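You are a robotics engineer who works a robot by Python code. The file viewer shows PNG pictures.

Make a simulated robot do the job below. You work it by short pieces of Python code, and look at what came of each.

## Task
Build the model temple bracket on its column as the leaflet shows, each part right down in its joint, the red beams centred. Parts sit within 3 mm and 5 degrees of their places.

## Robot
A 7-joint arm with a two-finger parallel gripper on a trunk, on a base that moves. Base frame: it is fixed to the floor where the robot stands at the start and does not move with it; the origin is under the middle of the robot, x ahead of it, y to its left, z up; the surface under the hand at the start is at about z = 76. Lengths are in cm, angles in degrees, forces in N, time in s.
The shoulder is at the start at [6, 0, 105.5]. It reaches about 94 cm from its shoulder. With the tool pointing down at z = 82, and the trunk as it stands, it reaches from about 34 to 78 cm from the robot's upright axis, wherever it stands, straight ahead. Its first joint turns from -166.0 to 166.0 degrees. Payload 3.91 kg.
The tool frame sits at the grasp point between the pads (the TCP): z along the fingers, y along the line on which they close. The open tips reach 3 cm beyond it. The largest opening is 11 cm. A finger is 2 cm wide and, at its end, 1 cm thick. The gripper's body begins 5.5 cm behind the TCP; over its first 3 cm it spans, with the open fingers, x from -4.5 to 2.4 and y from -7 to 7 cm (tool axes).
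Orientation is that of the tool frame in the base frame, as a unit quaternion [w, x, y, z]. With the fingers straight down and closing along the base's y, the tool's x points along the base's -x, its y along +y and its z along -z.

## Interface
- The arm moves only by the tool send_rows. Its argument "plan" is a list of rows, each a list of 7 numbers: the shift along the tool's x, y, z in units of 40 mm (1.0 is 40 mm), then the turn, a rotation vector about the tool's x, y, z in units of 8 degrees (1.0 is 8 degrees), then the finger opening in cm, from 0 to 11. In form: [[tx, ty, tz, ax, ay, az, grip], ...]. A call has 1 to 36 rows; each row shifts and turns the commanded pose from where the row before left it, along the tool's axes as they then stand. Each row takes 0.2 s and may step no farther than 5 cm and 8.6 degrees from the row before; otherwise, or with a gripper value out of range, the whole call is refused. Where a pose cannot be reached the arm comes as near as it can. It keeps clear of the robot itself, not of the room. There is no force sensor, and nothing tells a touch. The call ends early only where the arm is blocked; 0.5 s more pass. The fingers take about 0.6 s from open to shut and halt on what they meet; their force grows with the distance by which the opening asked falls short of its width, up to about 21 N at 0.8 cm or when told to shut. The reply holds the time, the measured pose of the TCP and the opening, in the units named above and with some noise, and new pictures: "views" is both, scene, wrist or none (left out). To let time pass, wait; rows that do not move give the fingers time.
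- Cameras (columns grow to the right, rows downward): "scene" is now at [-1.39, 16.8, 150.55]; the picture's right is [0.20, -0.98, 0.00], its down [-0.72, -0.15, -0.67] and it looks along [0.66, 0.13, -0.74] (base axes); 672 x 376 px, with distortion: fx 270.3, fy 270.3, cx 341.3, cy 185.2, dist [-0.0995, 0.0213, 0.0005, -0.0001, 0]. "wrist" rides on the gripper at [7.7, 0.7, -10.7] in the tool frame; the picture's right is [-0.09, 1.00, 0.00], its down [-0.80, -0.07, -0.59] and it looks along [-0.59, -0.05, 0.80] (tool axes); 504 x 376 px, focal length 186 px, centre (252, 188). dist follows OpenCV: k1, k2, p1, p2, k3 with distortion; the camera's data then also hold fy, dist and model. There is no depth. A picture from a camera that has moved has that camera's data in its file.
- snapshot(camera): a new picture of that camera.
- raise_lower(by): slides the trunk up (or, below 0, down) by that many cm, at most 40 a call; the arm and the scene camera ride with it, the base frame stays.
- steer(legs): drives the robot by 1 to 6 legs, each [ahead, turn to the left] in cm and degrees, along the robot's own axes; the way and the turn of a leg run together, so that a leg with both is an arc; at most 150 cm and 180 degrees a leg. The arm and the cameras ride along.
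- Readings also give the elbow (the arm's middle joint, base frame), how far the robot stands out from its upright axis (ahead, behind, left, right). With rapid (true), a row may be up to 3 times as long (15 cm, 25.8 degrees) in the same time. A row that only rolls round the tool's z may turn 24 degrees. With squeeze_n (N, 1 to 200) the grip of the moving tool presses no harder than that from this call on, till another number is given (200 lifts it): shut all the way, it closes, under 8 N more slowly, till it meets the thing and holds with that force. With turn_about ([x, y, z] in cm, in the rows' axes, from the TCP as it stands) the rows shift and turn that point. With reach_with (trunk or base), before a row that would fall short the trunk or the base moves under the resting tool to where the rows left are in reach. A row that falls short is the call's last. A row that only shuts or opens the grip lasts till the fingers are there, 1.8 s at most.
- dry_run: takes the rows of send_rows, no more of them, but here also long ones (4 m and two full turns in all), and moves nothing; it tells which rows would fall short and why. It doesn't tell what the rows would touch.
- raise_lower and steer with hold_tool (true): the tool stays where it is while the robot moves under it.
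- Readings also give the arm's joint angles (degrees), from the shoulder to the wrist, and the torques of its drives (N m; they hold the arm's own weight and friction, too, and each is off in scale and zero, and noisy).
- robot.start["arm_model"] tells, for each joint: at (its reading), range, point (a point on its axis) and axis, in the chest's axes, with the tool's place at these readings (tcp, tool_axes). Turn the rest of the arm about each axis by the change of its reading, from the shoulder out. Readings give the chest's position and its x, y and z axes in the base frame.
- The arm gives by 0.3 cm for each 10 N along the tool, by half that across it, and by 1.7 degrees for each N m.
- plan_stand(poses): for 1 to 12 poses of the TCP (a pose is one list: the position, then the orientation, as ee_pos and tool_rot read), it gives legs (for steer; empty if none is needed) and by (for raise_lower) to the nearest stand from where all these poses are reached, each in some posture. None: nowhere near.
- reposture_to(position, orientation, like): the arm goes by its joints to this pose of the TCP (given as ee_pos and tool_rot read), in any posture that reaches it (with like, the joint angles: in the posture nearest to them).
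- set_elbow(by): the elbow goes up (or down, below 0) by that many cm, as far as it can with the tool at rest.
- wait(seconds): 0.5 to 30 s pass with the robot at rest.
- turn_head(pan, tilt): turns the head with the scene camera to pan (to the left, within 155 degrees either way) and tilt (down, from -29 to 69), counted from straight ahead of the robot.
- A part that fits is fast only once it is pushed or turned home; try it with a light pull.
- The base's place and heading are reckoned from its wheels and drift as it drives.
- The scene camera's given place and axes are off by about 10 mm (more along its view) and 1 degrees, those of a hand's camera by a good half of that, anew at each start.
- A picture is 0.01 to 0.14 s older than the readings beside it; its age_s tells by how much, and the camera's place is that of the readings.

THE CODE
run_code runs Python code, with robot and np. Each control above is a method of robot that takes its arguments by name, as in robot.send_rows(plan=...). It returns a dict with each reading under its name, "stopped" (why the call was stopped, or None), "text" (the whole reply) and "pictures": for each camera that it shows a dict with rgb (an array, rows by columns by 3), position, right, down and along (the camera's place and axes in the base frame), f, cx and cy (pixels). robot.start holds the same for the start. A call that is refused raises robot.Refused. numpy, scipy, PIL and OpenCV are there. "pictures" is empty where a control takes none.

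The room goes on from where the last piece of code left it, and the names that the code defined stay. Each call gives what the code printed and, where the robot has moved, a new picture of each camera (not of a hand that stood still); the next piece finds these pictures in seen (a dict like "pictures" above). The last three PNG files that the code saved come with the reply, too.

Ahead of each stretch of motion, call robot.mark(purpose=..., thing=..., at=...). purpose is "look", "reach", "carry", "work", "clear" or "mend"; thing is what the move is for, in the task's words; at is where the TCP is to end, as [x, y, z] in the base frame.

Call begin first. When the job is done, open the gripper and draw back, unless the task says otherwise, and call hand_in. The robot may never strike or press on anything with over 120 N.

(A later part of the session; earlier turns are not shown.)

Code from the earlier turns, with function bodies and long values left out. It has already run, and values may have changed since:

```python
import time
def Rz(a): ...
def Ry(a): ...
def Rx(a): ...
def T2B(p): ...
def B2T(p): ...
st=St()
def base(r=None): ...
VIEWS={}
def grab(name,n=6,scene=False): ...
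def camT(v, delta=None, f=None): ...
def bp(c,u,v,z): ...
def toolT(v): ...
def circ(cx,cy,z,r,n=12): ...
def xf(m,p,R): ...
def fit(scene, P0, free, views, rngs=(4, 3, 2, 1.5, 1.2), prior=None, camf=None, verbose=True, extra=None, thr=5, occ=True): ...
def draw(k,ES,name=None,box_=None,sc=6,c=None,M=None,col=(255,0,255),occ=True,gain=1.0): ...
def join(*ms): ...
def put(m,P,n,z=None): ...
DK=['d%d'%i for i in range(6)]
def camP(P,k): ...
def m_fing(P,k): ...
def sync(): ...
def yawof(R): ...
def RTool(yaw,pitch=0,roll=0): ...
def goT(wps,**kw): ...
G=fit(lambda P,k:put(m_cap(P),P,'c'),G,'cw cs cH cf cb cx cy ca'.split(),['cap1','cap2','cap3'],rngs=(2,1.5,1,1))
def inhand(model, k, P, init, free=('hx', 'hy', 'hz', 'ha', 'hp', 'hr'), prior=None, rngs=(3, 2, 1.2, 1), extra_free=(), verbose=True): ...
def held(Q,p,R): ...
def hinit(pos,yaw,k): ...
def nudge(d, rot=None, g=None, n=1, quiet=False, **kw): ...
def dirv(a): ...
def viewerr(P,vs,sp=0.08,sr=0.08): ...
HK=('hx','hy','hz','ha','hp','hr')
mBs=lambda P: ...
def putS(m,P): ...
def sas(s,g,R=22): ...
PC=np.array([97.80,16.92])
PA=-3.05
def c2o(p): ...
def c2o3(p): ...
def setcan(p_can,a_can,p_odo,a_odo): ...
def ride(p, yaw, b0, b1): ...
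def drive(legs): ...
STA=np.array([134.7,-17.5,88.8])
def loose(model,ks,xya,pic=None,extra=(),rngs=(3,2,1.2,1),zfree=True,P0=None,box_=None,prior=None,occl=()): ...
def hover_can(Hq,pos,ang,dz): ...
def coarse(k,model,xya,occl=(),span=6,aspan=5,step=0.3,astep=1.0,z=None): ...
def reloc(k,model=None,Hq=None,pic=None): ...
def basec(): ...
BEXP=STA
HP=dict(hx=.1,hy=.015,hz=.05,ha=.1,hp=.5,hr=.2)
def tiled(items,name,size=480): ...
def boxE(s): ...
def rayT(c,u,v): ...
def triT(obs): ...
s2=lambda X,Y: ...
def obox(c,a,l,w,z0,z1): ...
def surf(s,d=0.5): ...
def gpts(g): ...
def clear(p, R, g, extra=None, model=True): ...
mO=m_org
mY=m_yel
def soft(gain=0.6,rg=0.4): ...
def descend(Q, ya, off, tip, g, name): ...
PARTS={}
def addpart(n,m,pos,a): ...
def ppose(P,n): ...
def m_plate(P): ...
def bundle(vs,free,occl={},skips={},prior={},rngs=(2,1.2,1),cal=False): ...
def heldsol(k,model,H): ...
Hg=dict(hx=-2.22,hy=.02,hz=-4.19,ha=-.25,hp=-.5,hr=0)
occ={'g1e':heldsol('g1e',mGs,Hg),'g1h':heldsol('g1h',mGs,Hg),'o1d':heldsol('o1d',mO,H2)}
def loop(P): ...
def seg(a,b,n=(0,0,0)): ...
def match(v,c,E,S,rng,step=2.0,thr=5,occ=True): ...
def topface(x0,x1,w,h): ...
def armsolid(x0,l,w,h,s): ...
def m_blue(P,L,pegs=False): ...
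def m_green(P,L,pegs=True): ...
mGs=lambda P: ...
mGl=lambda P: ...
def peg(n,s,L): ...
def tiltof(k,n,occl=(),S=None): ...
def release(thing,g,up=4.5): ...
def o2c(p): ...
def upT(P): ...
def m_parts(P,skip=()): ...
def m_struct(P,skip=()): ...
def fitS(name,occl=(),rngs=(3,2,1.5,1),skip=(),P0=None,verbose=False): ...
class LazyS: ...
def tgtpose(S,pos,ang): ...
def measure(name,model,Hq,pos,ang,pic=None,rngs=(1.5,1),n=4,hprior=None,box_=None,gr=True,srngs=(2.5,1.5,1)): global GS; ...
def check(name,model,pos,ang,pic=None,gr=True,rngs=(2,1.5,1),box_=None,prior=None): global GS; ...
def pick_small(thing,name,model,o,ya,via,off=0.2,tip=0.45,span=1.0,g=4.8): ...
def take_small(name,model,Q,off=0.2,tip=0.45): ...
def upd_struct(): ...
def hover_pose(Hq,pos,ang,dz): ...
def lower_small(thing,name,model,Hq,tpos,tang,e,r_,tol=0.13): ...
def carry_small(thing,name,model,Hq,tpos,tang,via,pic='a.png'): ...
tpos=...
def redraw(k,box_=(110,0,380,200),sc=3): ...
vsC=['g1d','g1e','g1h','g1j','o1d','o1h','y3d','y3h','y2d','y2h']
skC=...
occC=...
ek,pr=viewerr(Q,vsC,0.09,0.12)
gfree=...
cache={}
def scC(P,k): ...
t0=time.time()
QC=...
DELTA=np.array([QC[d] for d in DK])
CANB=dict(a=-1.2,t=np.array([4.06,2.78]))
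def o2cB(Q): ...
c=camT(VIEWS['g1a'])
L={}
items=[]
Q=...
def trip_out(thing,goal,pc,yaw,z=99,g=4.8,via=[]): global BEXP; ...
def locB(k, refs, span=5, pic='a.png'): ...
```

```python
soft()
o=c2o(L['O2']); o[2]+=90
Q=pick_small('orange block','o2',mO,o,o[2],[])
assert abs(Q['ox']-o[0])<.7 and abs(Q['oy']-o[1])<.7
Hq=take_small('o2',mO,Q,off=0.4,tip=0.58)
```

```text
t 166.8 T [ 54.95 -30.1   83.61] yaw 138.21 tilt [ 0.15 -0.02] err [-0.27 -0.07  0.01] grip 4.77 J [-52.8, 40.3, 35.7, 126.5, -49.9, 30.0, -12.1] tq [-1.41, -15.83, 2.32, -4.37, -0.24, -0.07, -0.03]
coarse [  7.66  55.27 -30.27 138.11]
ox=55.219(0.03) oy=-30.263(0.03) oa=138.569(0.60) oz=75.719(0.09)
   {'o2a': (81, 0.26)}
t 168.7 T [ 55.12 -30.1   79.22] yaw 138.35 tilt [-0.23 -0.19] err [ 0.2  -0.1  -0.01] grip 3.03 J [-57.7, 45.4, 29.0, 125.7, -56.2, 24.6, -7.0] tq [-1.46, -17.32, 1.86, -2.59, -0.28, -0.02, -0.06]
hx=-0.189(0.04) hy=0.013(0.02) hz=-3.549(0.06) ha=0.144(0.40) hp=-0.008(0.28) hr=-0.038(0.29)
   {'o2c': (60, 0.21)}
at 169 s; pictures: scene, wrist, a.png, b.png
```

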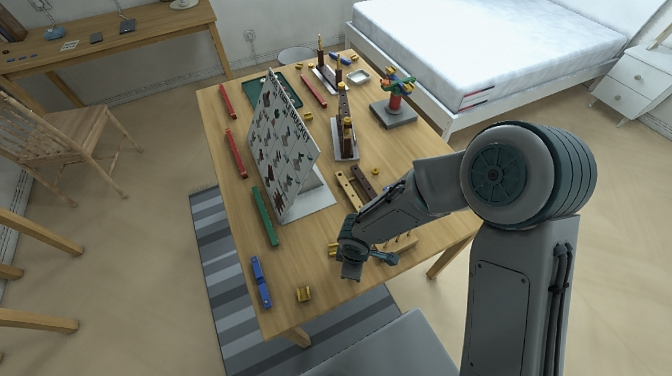

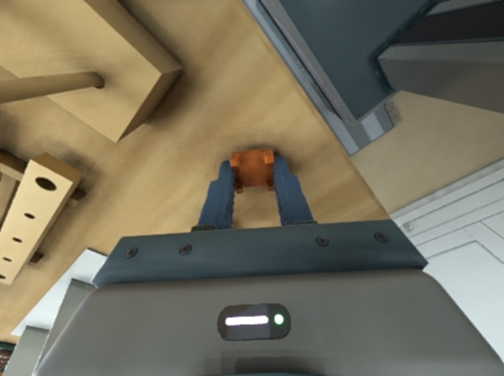

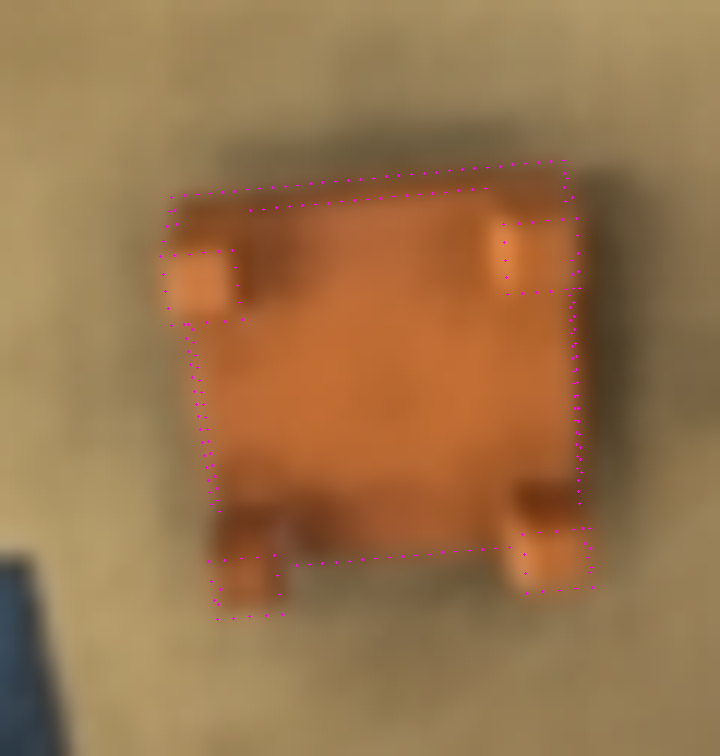

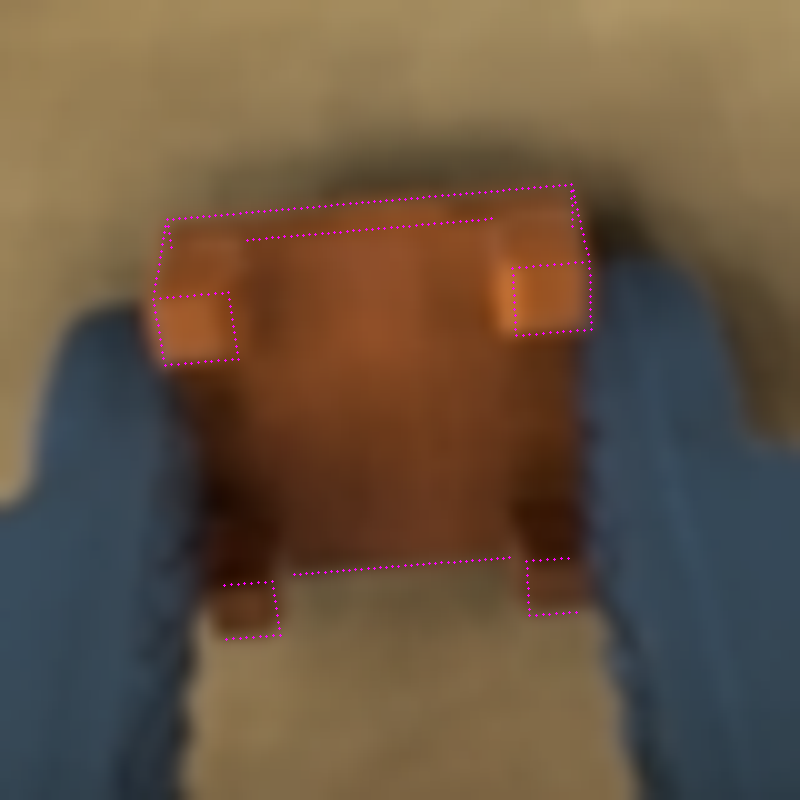

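```python
def trip_back(thing,name,model,Hq,tpos,tang,dz=7,goal=None,lift=None,via=None,legs=None):
    global BEXP
    goal=STA if goal is None else goal
    tp,tR=hover_can(Hq,tpos,tang,dz)
    q,y=ride(tp,yawof(tR),base(),goal)
    robot.mark(purpose='carry',thing=thing,at=list(T2B(c2o3(tp-[0,0,dz]))))
    p=B2T(st.p)
    r=goT((via or [(np.r_[p[:2],lift or tp[2]-3],None,None)])+[(q,y,None)],blend=5); assert not r['stopped']
    drive(legs or sas(base(),c2o(goal))); BEXP=np.array(goal,float)
    grab(name); return reloc(name,model,Hq,pic='a.png')
def reloc(k,model=None,Hq=None,pic=None):
    p,R=toolT(VIEWS[k]); occl=[] if model is None else xf(model(G),*held(Hq,p,R))[1]
    b=base(); guess=ride(np.r_[PC,0],PA,b,BEXP)
    x=coarse(k,m_struct(G),(guess[0][0],guess[0][1],guess[1]),occl,span=7,aspan=5,step=.35,astep=1.25)
    G.update(px=x[0],py=x[1],pa=x[2]); S=fitS(k,occl,rngs=(4,3,2,1),verbose=True); G.update({f:S[f] for f in('px','py','pa','wx','wy','wa')})
    setcan(PC,PA,[S['px'],S['py']],S['pa']); print('base canonical',basec().round(2))
    if pic: draw(k,(putS(m_struct(S),S)[0],putS(m_struct(S),S)[1]+occl),pic,(80,0,430,235),4)
    return S
tpos,tang=peg('g1',1,'Lg'),270; tpos[2]=16.1
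S=trip_back('orange block','o2d',mO,Hq,tpos,tang)
```

```text
t 172.0 T [ 77.52 -35.99 102.36] yaw 175.86 tilt [ 0.06 -0.06] err [ 0.12 -0.04  0.01] grip 3.03 J [0.1, 31.8, 67.0, 112.1, -34.7, 60.7, -94.9] tq [-1.25, -12.58, 3.66, -6.84, -0.29, 0.06, -0.05]
stop None leg 2 base [139.2  -18.41  85.4 ] chest z [-0.0003, 0.0003, 1.0]
t 181.5 T [110.16  17.37 102.35] yaw -96.38 tilt [ 0.08 -0.08] err [-0.14  0.14  0.  ] grip 3.03 J [6.9, 29.2, 70.8, 115.1, -32.5, 59.1, -98.6] tq [-0.76, -11.09, 3.45, -6.49, -0.06, 0.14, -0.08]
coarse [  8.47 102.31  17.44  -6.45]
px=102.409(0.02) py=17.507(0.02) pa=-5.550(0.14) zt=75.768(0.03) sr=-0.015(0.11) sp=-0.452(0.11) wx=0.021(0.03) wy=0.005(0.03) wa=0.888(0.18)
   {'o2d': (482, 0.45)}
CAN -2.5 [3.96 4.87]
base canonical [136.12 -17.36  87.9 ]
at 181 s; pictures: scene, wrist, a.png
```

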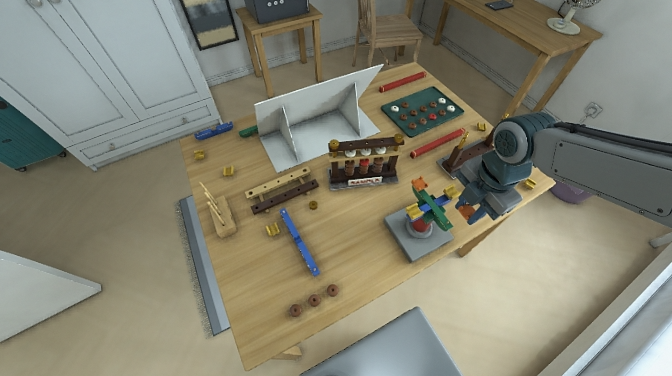

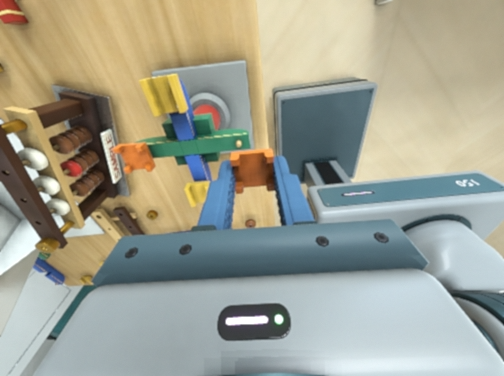

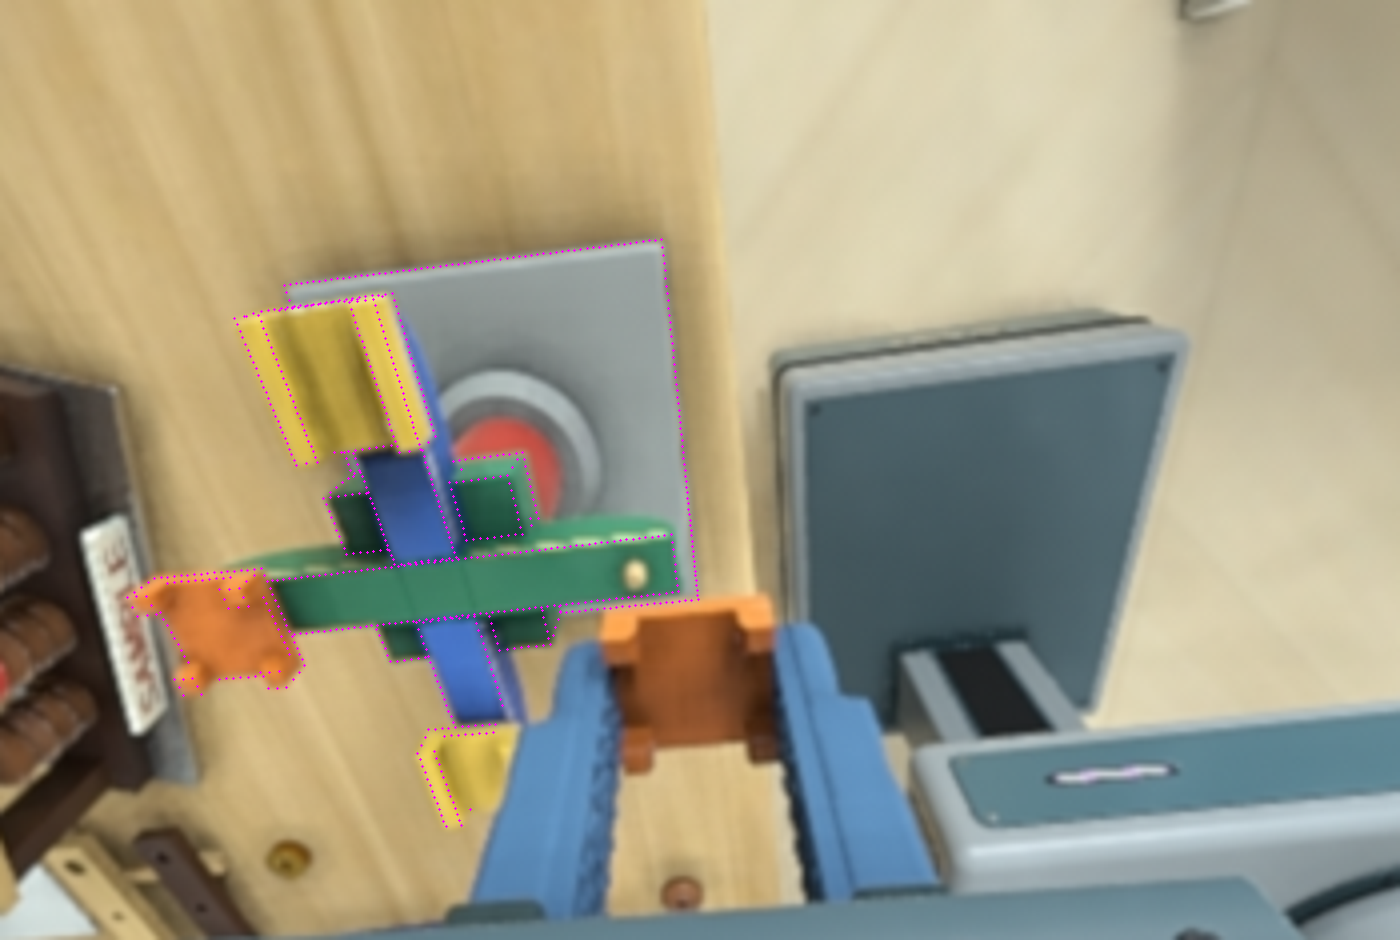

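```python
def pegE(h,r0=.32,r1=.2,c=.15): return circ(0,0,0,r0,10)+circ(0,0,h-c,r0,10)+circ(0,0,h,r1,8)
it=[]
for k,n,s in(('o1h','g1',1),('o1h','b1',-1),('y3d','g1',1),('y2d','g1',1),('o1g','g1',1),('g1h','b1',1)):
    S=VIEWS[k].get('S'); S=fitS(k,VIEWS[k].get('occ',occC.get(k,())),skip=skC.get(k,('o1','y1','y2')),P0=dict(G,px=100.47,py=16.84,pa=-4.3,wa=.5))
    it.append((k,xf((pegE(.7),[]),*tgtpose(S,peg(n,s,'Ls'),0)),None))
tiled(it,'b.png',400)
def tiltchk(name):
    S=VIEWS[name]['S']; occl=VIEWS[name].get('occ',()); pl=m_plate(S); up=m_parts(S); pv=np.array([0,0,12.5])
    def s(P,k):
        R=Rx(P['wr'])@Ry(P['wp']); u=xf(up if False else (up[0],[]),pv-R@pv,R)
        return putS(join(pl,xf(u,*upT(P))),P)[0],LazyS(P,pl,up,occl)
    Q=fit(s,dict(S,wr=0.,wp=0.),'px py pa zt sr sp wa wr wp'.split(),[name],rngs=(4,2.5,1.2),prior=dict(px=.1,py=.1,zt=.1,sr=(0,.15),sp=(0,.15),wa=.6,wr=3,wp=3),verbose=False)
    return np.array([Q['wr'],Q['wp']]),len(fit.M[name]['ei'])
for k in('y2e1','y2e2','y2e3','y2e4'):
    PARTS.pop('y2'); print(k,tiltchk(k)); PARTS['y2']=mY
def carry_small(thing,name,model,Hq,tpos,tang,via,pic='a.png',dz=1.6):
    tp,tR=hover_pose(Hq,tpos,tang,dz)
    robot.mark(purpose='carry',thing=thing,at=list(T2B(tp-[0,0,dz])))
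    r=goT(via+[(tp+[0,0,3.5],tR,None),(tp,None,None)],blend=2,vmax=3.5 if via else 2); assert not r['stopped']
    return measure(name,model,Hq,tpos,tang,pic,srngs=(4,2.5,1.5,1))
sync()
H2,e,r_=carry_small('orange block','o2e',mO,Hq,tpos,tang,[])
print(tiltchk('o2e'))
```

```text
y2e1 (array([ 1.14595675, -0.9138681 ]), 564)
y2e2 (array([ 1.58773318, -0.63539672]), 597)
y2e3 (array([ 5.02438354, -0.67271482]), 554)
y2e4 (array([-1.33612369, -1.88913603]), 415)
t 183.7 T [108.59  16.62  96.94] yaw -94.88 tilt [-0.26  0.14] err [ 0.24 -0.16 -0.01] grip 3.03 J [-1.2, 34.1, 63.9, 117.3, -39.1, 53.0, -93.2] tq [-0.91, -13.16, 3.73, -6.18, -0.18, 0.15, -0.04]
 hand [-0.22, -0.0, -3.54, 0.08, 0.1, 0.02] 67 | col [102.43, 17.33, -5.6, 75.62, 0.08, -0.53, 0.02, 0.02, 1.22] 528 
   ERR [0.21 0.01 1.63] rot [ 0.17  0.76 -0.42] tq [-0.91, -13.16, 3.73, -6.18]
(array([ 0.52813461, -1.33108309]), 505)
at 184 s; pictures: scene, wrist, b.png, a.png
```

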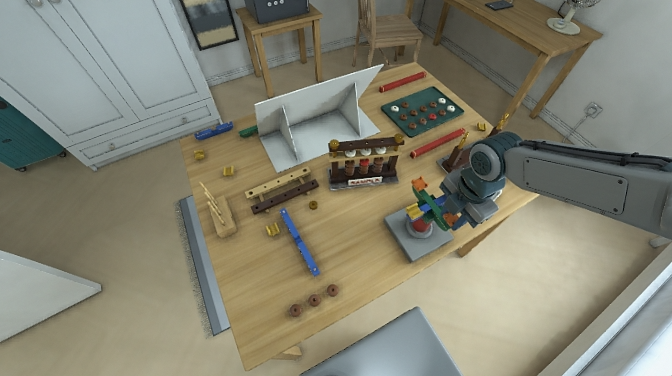

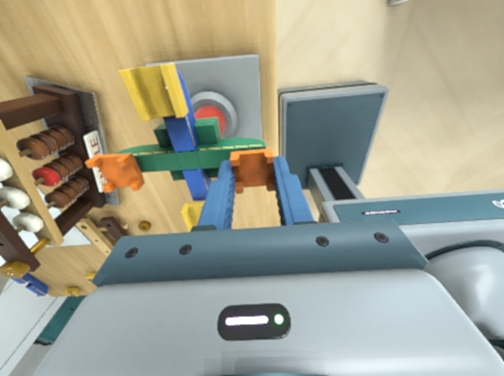

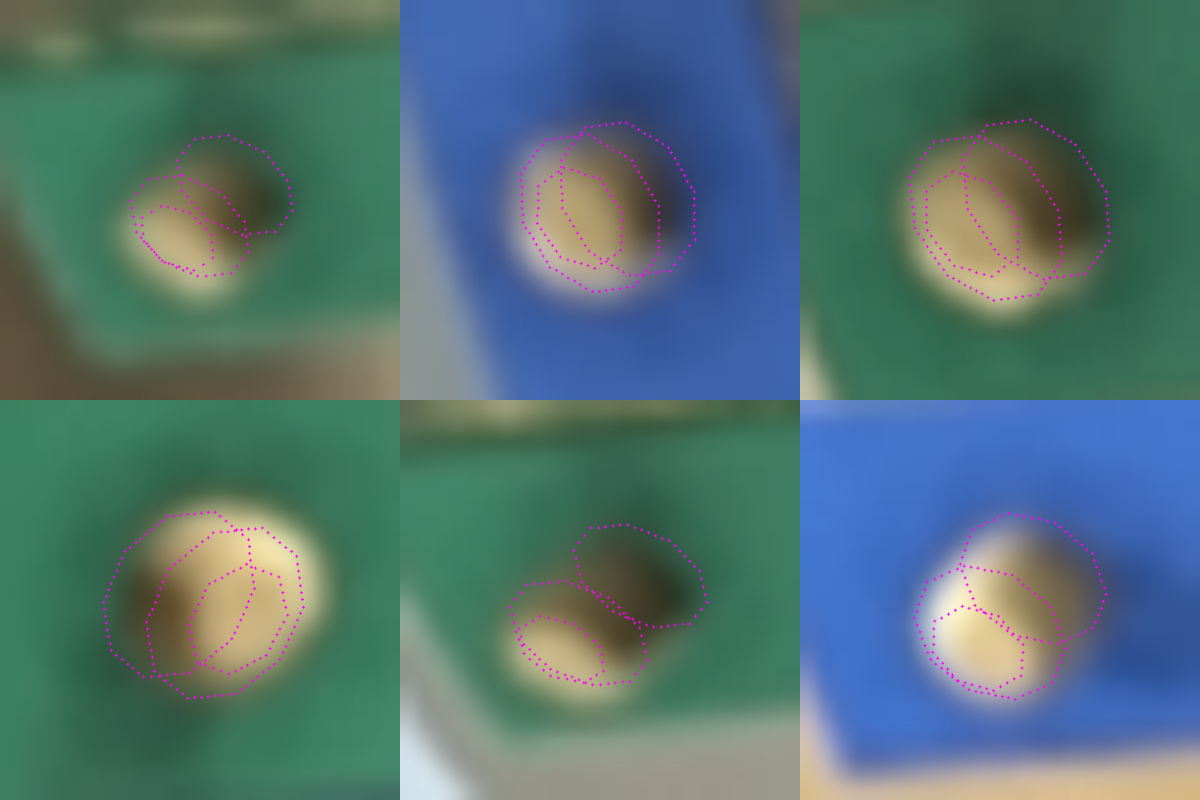

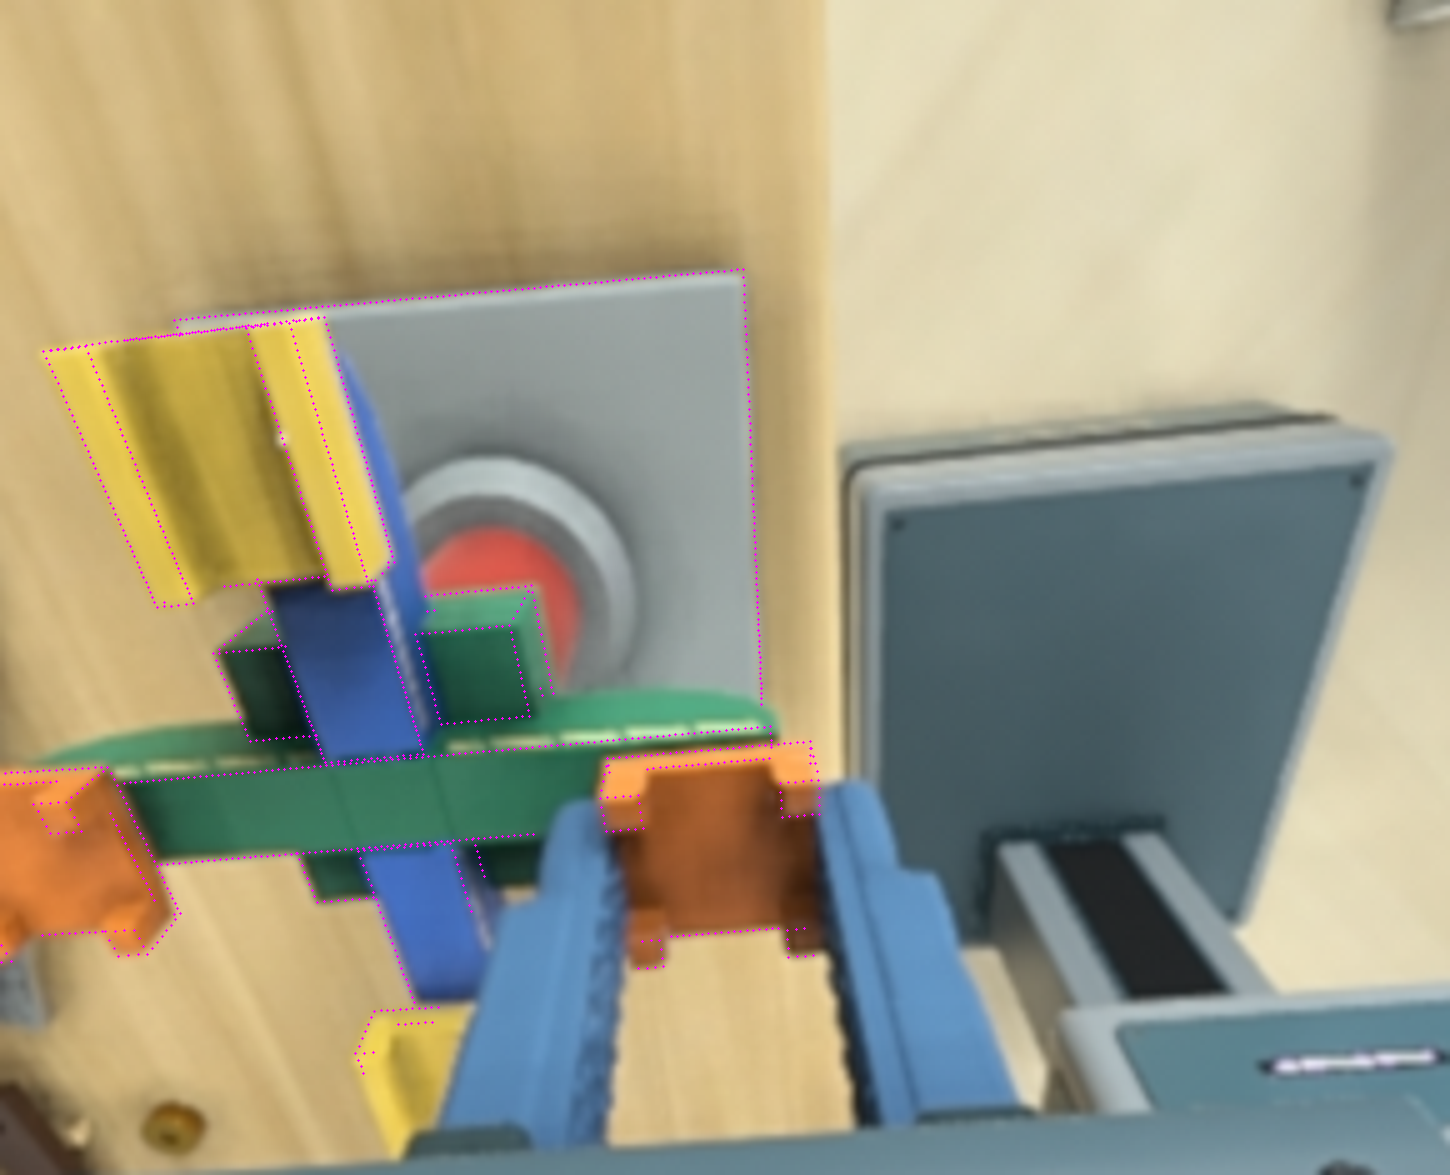

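```python
def bundle2(vs,free,prior,rngs=(2,1.2,1),sp=.12,sr=.13,verbose=True):
    Q=dict(G); ek=[]; pr=dict(prior)
    for k in vs:
        S=VIEWS[k]['S']
        for f,s in(('px',.3),('py',.3),('pa',.5),('zt',sp),('sr',sr),('sp',sr),('wa',.6)):
            Q[k+f]=S.get(f,0.); ek.append(k+f); pr[k+f]=({'zt':G['zt'],'sr':0,'sp':0}.get(f,S.get(f,0.)),s)
    cache={}
    def scn(P,k):
        sk=tuple(n for n in PARTS if n not in VIEWS[k].get('parts',PARTS))
        key=(tuple(P[f] for f in free),sk)
        if key not in cache:
            if len(cache)>80: cache.clear()
            cache[key]=(m_plate(P),m_parts(P,sk))
        pl,up=cache[key]; P2=dict({f:P[k+f] for f in('px','py','pa','zt','sr','sp','wa')},wx=0,wy=0)
        return putS(join(pl,xf((up[0],[]),*upT(P2))),P2)[0],LazyS(P2,pl,up,VIEWS[k].get('occ',()))
    Q=fit(scn,Q,list(free)+ek,vs,rngs=rngs,prior=pr,verbose=False)
    if verbose:
        for n in PARTS:
            if any(n+'_'+x in free for x in 'xyzarp'): print(' ',n,' '.join('%s=%.2f(%.2f)'%(x,Q[n+'_'+x],fit.sd[n+'_'+x]) for x in 'xyzarp' if n+'_'+x in free))
        print({k:(round(Q[k],2),round(float(fit.sd[k]),2)) for k in free if '_' not in k})
        print({k:[round(Q[k+f],2) for f in('zt','sr','sp','wa')] for k in vs})
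    return Q,scn
def pfree(names,w='xyzarp'):
    fr=[n+'_'+x for n in names for x in w]; return fr,{f:dict(x=.1,y=.1,z=.15,a=1.5,r=1.5,p=1.5)[f[-1]] for f in fr}
VIEWS['o2d']['S']=fitS('o2d',heldsol('o2d',mO,Hq)); VIEWS['o2d']['occ']=heldsol('o2d',mO,Hq)
VIEWS['y2h']['S']=fitS('y2h',P0=dict(G,px=100.4,py=16.9,pa=-4.4,wa=.5))
fr,pr=pfree(['cap','b1','g1','o1','y1','y2'])
Q,scn=bundle2(['y2h','o2d','o2e'],fr,pr)
a=scn(Q,'o2e'); draw('o2e',(a[0],list(a[1])),'a.png',(70,40,320,235),6);
```

```text
cap x=-0.01(0.03) y=-0.03(0.03) z=11.01(0.04) a=-0.39(0.31) r=0.01(0.39) p=-0.10(0.43)
  b1 x=-0.02(0.05) y=-0.02(0.03) z=13.68(0.05) a=90.01(0.33) r=0.84(0.62) p=0.20(1.23)
  g1 x=-0.00(0.03) y=-0.04(0.05) z=13.76(0.05) a=-0.54(0.33) r=-0.45(1.23) p=-1.25(0.57)
  o1 x=-6.02(0.03) y=0.00(0.04) z=16.15(0.05) a=-2.27(0.38) r=0.29(0.51) p=0.42(0.51)
  y1 x=-0.10(0.04) y=5.90(0.02) z=15.99(0.05) a=90.86(0.39) r=-0.23(0.54) p=-0.63(0.52)
  y2 x=-0.02(0.05) y=-6.08(0.04) z=16.12(0.06) a=88.39(0.62) r=1.28(0.94) p=-0.05(1.12)
{}
{'y2h': [75.62, -0.03, -0.13, 0.85], 'o2d': [75.8, -0.04, 0.03, 0.81], 'o2e': [75.69, 0.01, -0.01, 0.89]}
at 184 s; pictures: a.png
```

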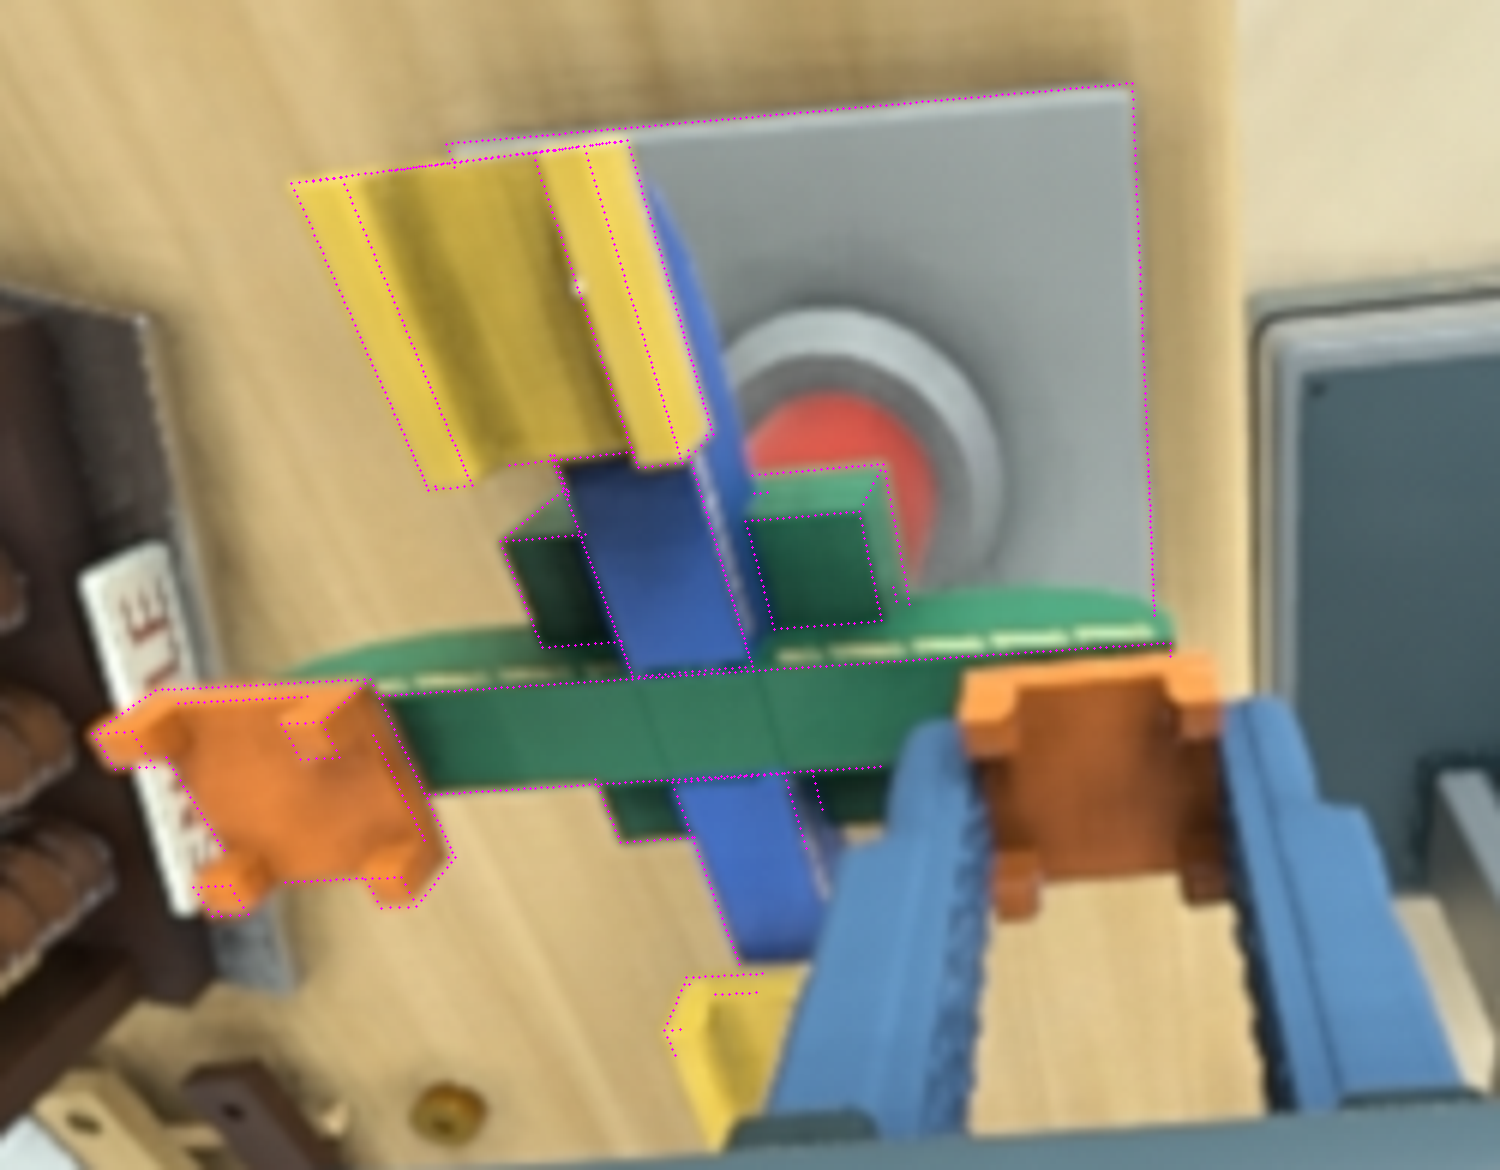

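```python
for f in fr: G[f]=Q[f]
G.update(wa=0.88,wx=0.,wy=0.)
def peg(n,s,L):
    p,R=ppose(G,n); return p+R@np.array([s*(G[L]/2-1.28),0,G['ah']-0.03])
def lower_small(thing,name,model,Hq,tpos,tang,e,r_,tol=0.075,i0=0,ref=None,maxn=7):
    robot.mark(purpose='work',thing=thing,at=list(st.p-[0,0,e[2]]))
    i=i0; hist=[]
    while True:
        lat=np.hypot(*e[:2])
        if e[2]>1.2 or (lat>tol and e[2]>0.85):
            dz=-(e[2]-1.08) if e[2]>1.2 else -max(0,min(0.08,e[2]-0.92))
            nudge([-e[0]*.85,-e[1]*.85,dz],rot=[0,0,-r_[2]*.7],n=1,quiet=True)
        elif e[2]>0.7: nudge([-e[0]*.5,-e[1]*.5,-(e[2]-0.5)],n=2,quiet=True)
        elif e[2]>0.24: nudge([-e[0]*.5,-e[1]*.5,-(e[2]-0.14)],n=2,quiet=True)
        else: return True,e,r_
        i+=1; k='%s%d'%(name,i)
        H2,e,r_=measure(k,model,Hq,tpos,tang); t,n=tiltchk(k); print('   tilt',t.round(1),n)
        if e[2]>0.9: ref=t; upd_struct()
        if ref is None: ref=t*0
        if i>=i0+maxn or abs(H2['hz']-Hq['hz'])>0.15 or abs(H2['hp'])>2 or np.abs(t-ref).max()>1.3: print('CHECK'); return False,e,r_
tpos=peg('g1',1,'Lg'); print(tpos); Hq['hx']=-0.2; tang=270-0.4
H2,e,r_=measure('o2e',mO,Hq,tpos,tang,gr=False)
ok,e,r_=lower_small('orange block','o2f',mO,Hq,tpos,tang,e,r_); print(ok)
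```

```text
[ 5.92847957 -0.08078017 16.33662634]
 hand [-0.22, -0.0, -3.54, 0.08, 0.11, 0.02] 67 | col [102.53, 17.34, -5.62, 75.69, 0.04, -0.0, -0.0, 0.01, 0.86] 553 
   ERR [0.16 0.08 1.37] rot [0.2  0.23 0.36] tq [-0.91, -13.16, 3.73, -6.18]
 hand [-0.2, -0.0, -3.55, 0.08, 0.18, 0.02] 67 | col [102.57, 17.55, -5.63, 75.55, 0.02, 0.02, -0.0, 0.01, 0.85] 557 
   ERR [0.12 0.06 1.12] rot [0.32 0.16 0.38] tq [-0.83, -12.94, 3.87, -5.83]
   tilt [0.2 0.1] 558
 hand [-0.22, 0.0, -3.53, 0.08, 0.08, 0.02] 68 | col [102.5, 17.48, -5.78, 75.58, -0.07, 0.01, 0.02, 0.02, 1.02] 577 
   ERR [-0.05 -0.17  0.97] rot [ 0.27  0.14 -0.07] tq [-0.96, -13.66, 3.79, -6.03]
   tilt [-0.  -0.1] 575
 hand [-0.19, -0.0, -3.56, 0.08, 0.27, 0.02] 68 | col [102.46, 17.38, -5.57, 75.6, 0.09, 0.02, 0.01, 0.03, 0.88] 549 
   ERR [0.03 0.04 0.96] rot [ 0.3   0.2  -0.09] tq [-0.54, -12.27, 3.72, -5.91]
   tilt [0.2 0.1] 555
 hand [-0.21, -0.0, -3.54, 0.1, 0.11, 0.02] 67 | col [102.29, 17.44, -5.63, 75.53, 0.05, -0.02, 0.01, 0.04, 0.87] 567 
   ERR [0.07 0.03 0.55] rot [ 0.17  0.24 -0.08] tq [-1.36, -13.28, 3.54, -5.85]
   tilt [0.2 0. ] 570
 hand [-0.17, 0.0, -3.56, 0.12, 0.36, 0.01] 65 | col [102.54, 17.53, -5.68, 75.68, 0.2, 0.06, 0.01, 0.03, 0.92] 530 
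   ERR [ 0.05 -0.    0.05] rot [ 0.37  0.13 -0.17] tq [-0.89, -13.44, 4.02, -5.66]
   tilt [0.  2.3] 510
CHECK
False
at 187 s; pictures: scene, wrist
```

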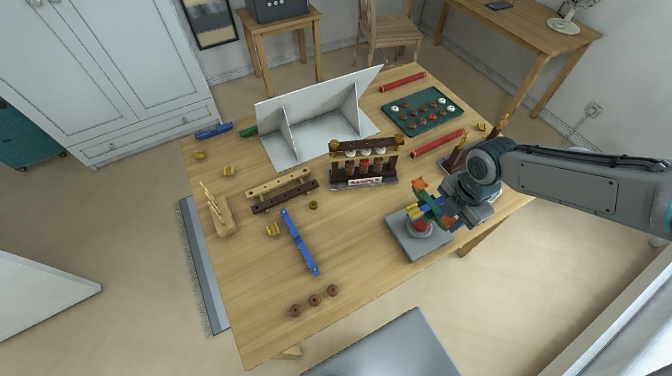

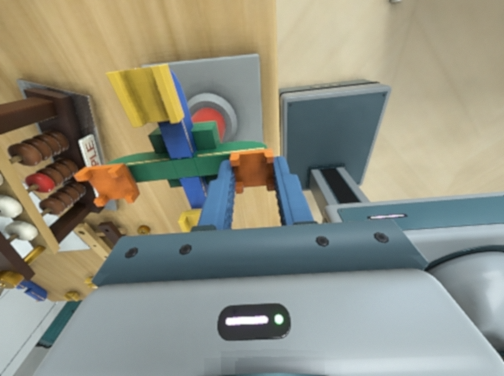

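```python
release('orange block',4.4)
G['g1_p']=-0.3; G['g1_z']=13.7
Q=check('o2h',mO,peg('g1',1,'Lg'),tang,'a.png',box_=(70,30,330,215))
addpart('o2',mO,peg('g1',1,'Lg'),-0.4)
VIEWS['o2h']['S']=fitS('o2h')
fr,pr=pfree(['cap','b1','g1','o1','y1','y2','o2'])
Q,scn=bundle2(['o2h'],fr,pr)
```

```text
col [102.58, 17.5, -5.65, 75.63, -0.01, 0.14, 0.01, 0.02, 1.14] SITS {'ex': (-0.12, 0.02), 'ey': (-0.03, 0.05), 'ez': (-0.13, 0.1), 'ea': (-0.76, 0.6), 'er': (0.81, 0.81), 'ep': (-0.22, 0.8)} 82
  cap x=-0.02(0.05) y=-0.02(0.04) z=10.96(0.08) a=-0.66(0.46) r=0.11(0.53) p=0.26(0.61)
  b1 x=-0.02(0.06) y=0.03(0.07) z=13.68(0.12) a=90.14(0.65) r=-0.27(1.17) p=0.22(1.34)
  g1 x=-0.00(0.10) y=-0.06(0.07) z=13.71(0.13) a=-0.30(0.71) r=-0.35(1.38) p=-0.20(1.38)
  o1 x=-6.06(0.07) y=-0.08(0.05) z=16.13(0.09) a=-1.88(0.63) r=0.81(0.87) p=-0.10(0.82)
  y1 x=-0.09(0.05) y=5.94(0.03) z=15.86(0.08) a=90.99(0.49) r=0.16(0.75) p=-0.90(0.74)
  y2 x=-0.03(0.07) y=-6.07(0.09) z=16.12(0.15) a=88.40(1.49) r=1.25(1.48) p=-0.09(1.45)
  o2 x=5.91(0.04) y=-0.07(0.06) z=16.14(0.09) a=-1.05(0.63) r=1.39(0.92) p=-0.31(0.97)
{}
{'o2h': [75.54, -0.01, -0.05, 1.15]}
at 189 s; pictures: scene, wrist, a.png
```

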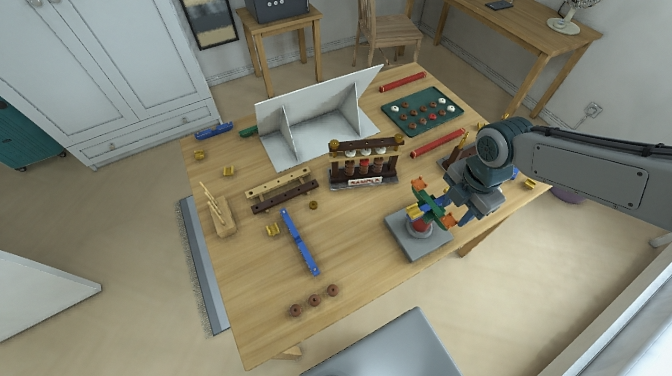

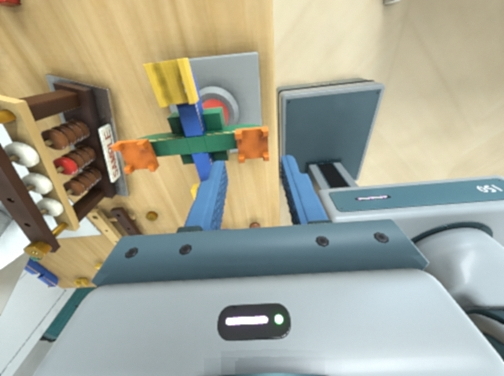

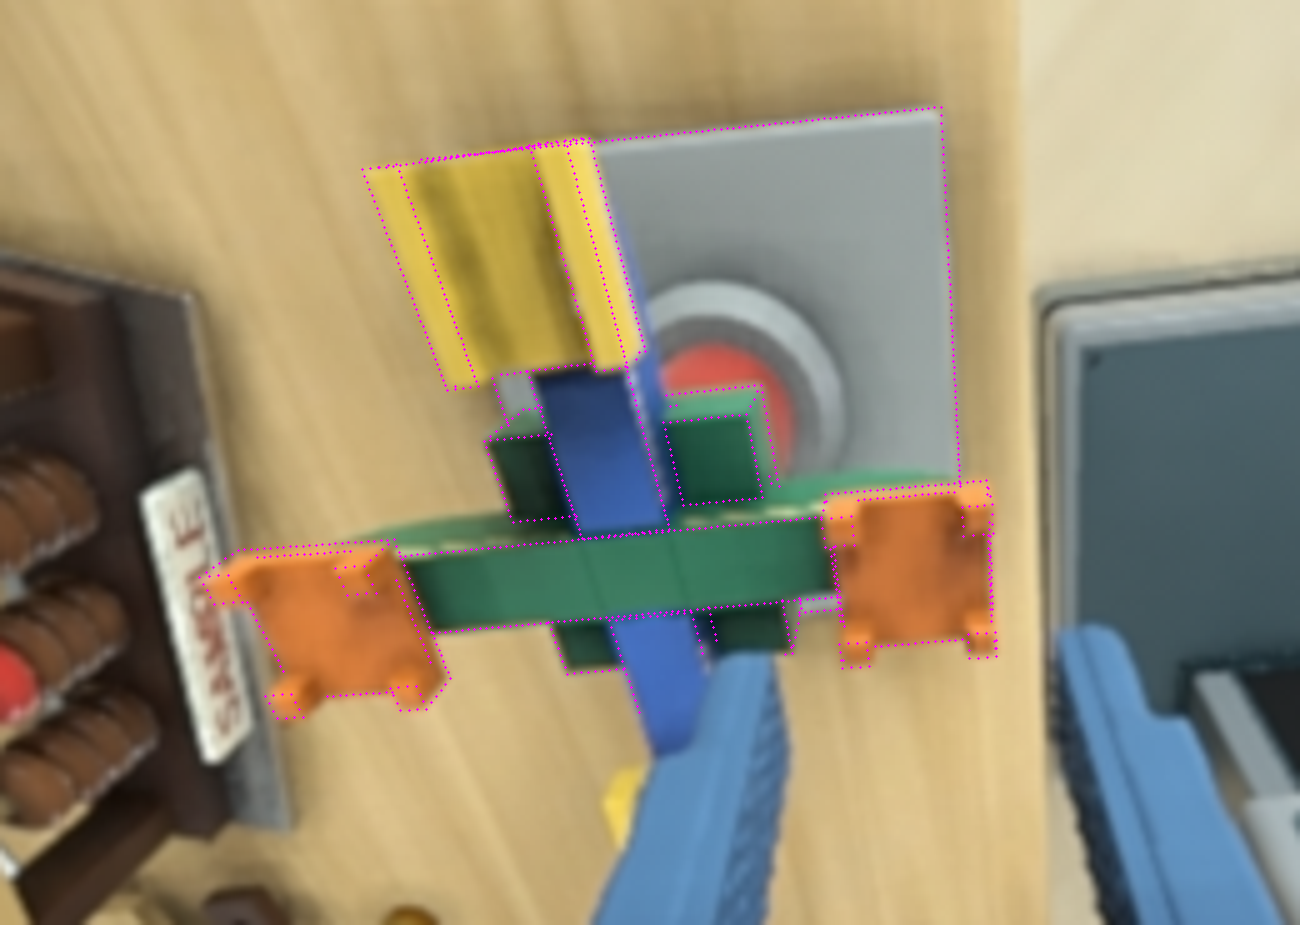

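```python
for f in fr: G[f]=0.5*(G[f]+Q[f])
for n in('cap','b1','g1','o1','y1','y2','o2'): G[n+'_r']=0.; G[n+'_p']=0.
for n in('o1','y1','y2','o2'): G[n+'_z']=16.08
G.update(wa=1.1,y1_x=-.05)
def with_pegs(m,L):
    def f(P):
        E,S=m(P); pp=P[L]/2-1.28
        return list(E)+sum([circ(s*pp,0,P['ah']+.45,.34,6) for s in(1,-1)],[]),[s for s in S if len(s)!=12 or np.ptp(s[:,0])>1]
    return f
def pick_arm(thing,name,model,o,ya,off,tip,via,g=3.6,span=1,hover=5):
    gp=np.array([o[0],o[1],G['zt']+tip+2.95])+off*dirv(ya)
    robot.mark(purpose='reach',thing=thing,at=list(T2B(gp)))
    r=goT(via+[(gp+[0,0,hover+5],ya,g),(gp+[0,0,hover],None,None)],blend=4); assert not r['stopped']
    grab(name+'a')
    x=coarse(name+'a',model(G),(o[0],o[1],ya),span=span,aspan=3,step=.1 if span<=1 else .2,astep=.5)
    return loose(model,[name+'a'],x,rngs=(1.5,1,1),zfree=True,pic='a.png')
def take_arm(name,model,Q,off,tip,g=3.0):
    descend(Q,Q['oa'],off,tip,g,name+'c')
    Hq,scn=inhand(model,name+'c',G,hinit([Q['ox'],Q['oy'],G['zt']],0,name+'c'),prior=dict(hx=.3,hy=.05,hz=.12,ha=.5,hp=.3,hr=.2),rngs=(3,2,1.2,1))
    draw(name+'c',scn(Hq,name+'c'),'b.png',(190,0,320,235),5,gain=1.3)
    return {k:Hq[k] for k in HK}
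mBl=lambda P:m_blue(P,'Ll'); mBs=lambda P:m_blue(P,'Ls')
soft()
o=c2o([83.77,-15.32,0.75]); ya=o[2]+180
Q=pick_arm('long blue arm','b2',mBl,o,ya,-2.3,0.75,[([101,0,100],225,3.6)])
assert abs(Q['ox']-o[0])<.7 and abs(Q['oy']-o[1])<.7
Hq=take_arm('b2',mBl,Q,-2.3,0.75)
```

```text
t 192.5 T [ 89.54 -14.09  84.38] yaw 178.19 tilt [-0.02  0.29] err [ 0.25  0.07 -0.02] grip 3.65 J [-73.6, 44.8, 30.1, 105.4, -34.3, 39.3, 31.0] tq [-0.56, -19.11, 2.72, -5.41, -0.12, 0.07, 0.0]
coarse [ 10.66  86.89 -13.89 177.75]
ox=86.774(0.01) oy=-13.982(0.01) oa=178.223(0.06) oz=75.765(0.07)
   {'b2a': (182, 0.13)}
t 194.3 T [ 89.02 -14.04  79.41] yaw 178.13 tilt [-0.15 -0.04] err [-0.06  0.02  0.01] grip 1.75 J [-75.3, 50.7, 27.7, 103.6, -38.2, 35.2, 33.6] tq [-1.24, -20.35, 2.87, -4.65, -0.09, 0.11, -0.1]
hx=2.154(0.01) hy=-0.017(0.01) hz=-3.701(0.05) ha=0.016(0.08) hp=0.105(0.27) hr=0.003(0.20)
   {'b2c': (140, 0.16)}
at 194 s; pictures: scene, wrist, a.png, b.png
```

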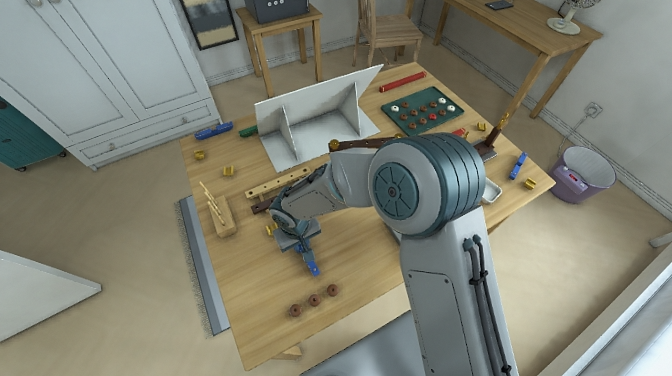

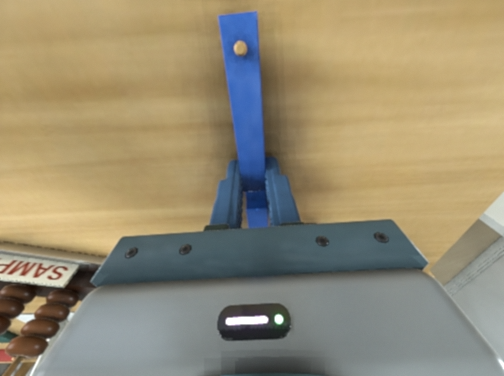

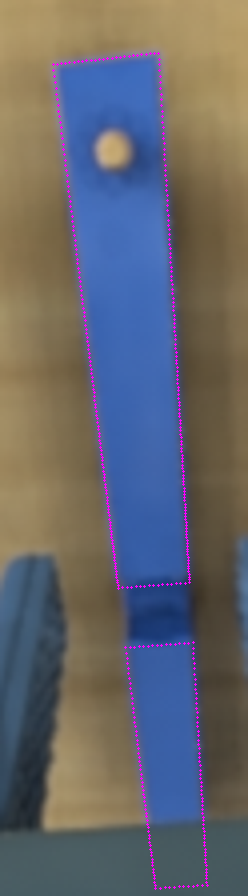

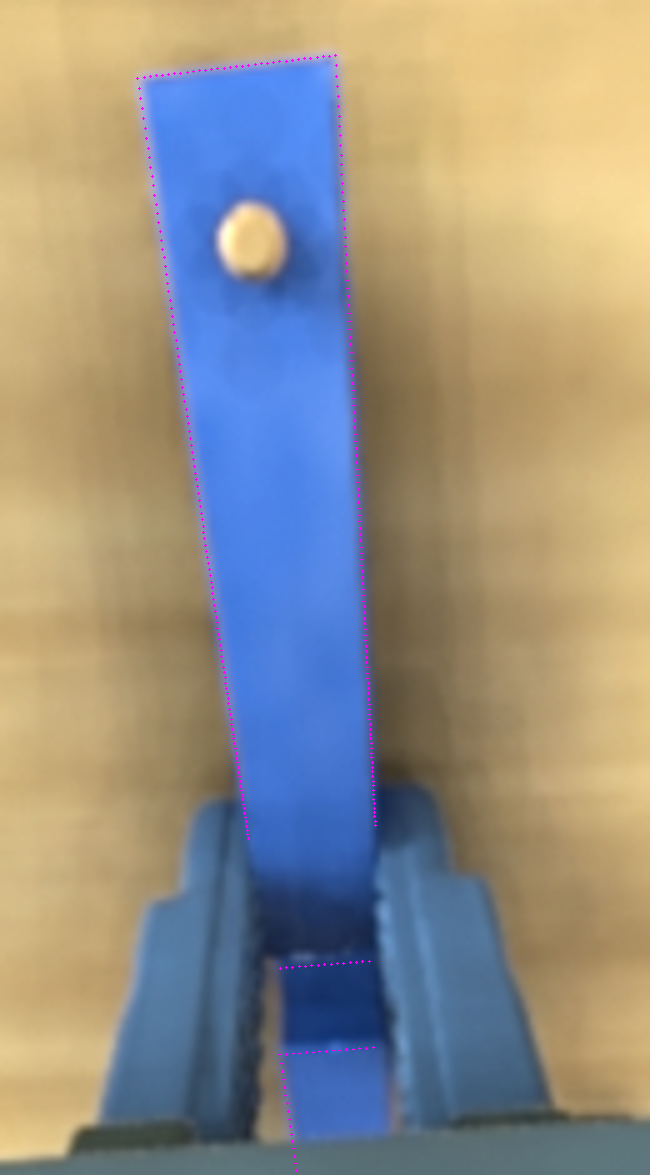

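```python
Q2=dict(G,ox=Q['ox'],oy=Q['oy'],oa=Q['oa']); ek,pr=viewerr(Q2,['b2a','b2c0','o2h','o2d'])
Q2=fit(lambda P,k:put(mBl(P),P,'o'),Q2,['ox','oy','oa','Ll','nw','ah','aw']+ek,['b2a','b2c0'],rngs=(2.5,1.5,1),prior={**pr,'ah':.08},camf=camP,verbose=False)
print({k:(round(Q2[k],2),round(float(fit.sd[k]),2)) for k in('Ll','nw','ah','aw')})
G['Ll']=23.0
Hq,scn=inhand(mBl,'b2c',G,dict(Hq,hx=2.1,hz=-3.8),prior=dict(hx=.3,hy=.05,hz=.12,ha=.5,hp=.3,hr=.2),rngs=(2,1.2,1),extra_free=['aw'])
draw('b2c',scn(Hq,'b2c'),'b.png',(210,150,300,235),9,gain=1.3)
Hq={k:Hq[k] for k in HK}
Z3=16.08+G['yf']
tpos,tang=np.array([-0.03,-0.05,Z3]),90
def carry(thing,name,model,Hq,tpos,tang,via,pic='a.png',dz=1.6,hprior=None,box_=None):
    tp,tR=hover_pose(Hq,tpos,tang,dz)
    robot.mark(purpose='carry',thing=thing,at=list(T2B(tp-[0,0,dz])))
    r=goT(via+[(tp+[0,0,3.5],tR,None),(tp,None,None)],blend=3,vmax=3.5 if via else 2); assert not r['stopped']
    return measure(name,model,Hq,tpos,tang,pic,srngs=(4,2.5,1.5,1),hprior=hprior or HP,box_=box_)
p=B2T(st.p)
H2,e,r_=carry('long blue arm','b2d',mBl,Hq,tpos,tang,[(p+[2,0,15],None,None),([96,-4,102],140,None)],dz=1.7)
```

```text
{'Ll': (22.73, 0.16), 'nw': (1.84, 0.04), 'ah': (2.47, 0.08), 'aw': (1.86, 0.01)}
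hx=2.097(0.01) hy=-0.023(0.01) hz=-3.857(0.03) ha=0.027(0.08) hp=-0.034(0.28) hr=0.008(0.20) aw=1.883(0.01)
   {'b2c': (153, 0.12)}
t 198.8 T [102.08  15.37  98.53] yaw 85.81 tilt [-0.04 -0.09] err [-0.12 -0.03 -0.04] grip 1.79 J [-44.8, 23.5, 16.0, 107.9, -8.1, 49.7, 64.5] tq [-0.59, -16.67, -0.1, -7.28, -0.14, 0.08, 0.0]
 hand [2.12, -0.03, -3.77, -0.02, -0.01, 0.03] 150 | col [102.6, 17.45, -5.71, 75.71, -0.55, -0.19, 0.01, 0.05, 1.21] 350 
   ERR [-0.32 -0.01  1.73] rot [0.47 0.26 0.28] tq [-0.59, -16.67, -0.1, -7.28]
at 199 s; pictures: scene, wrist, b.png, a.png
```

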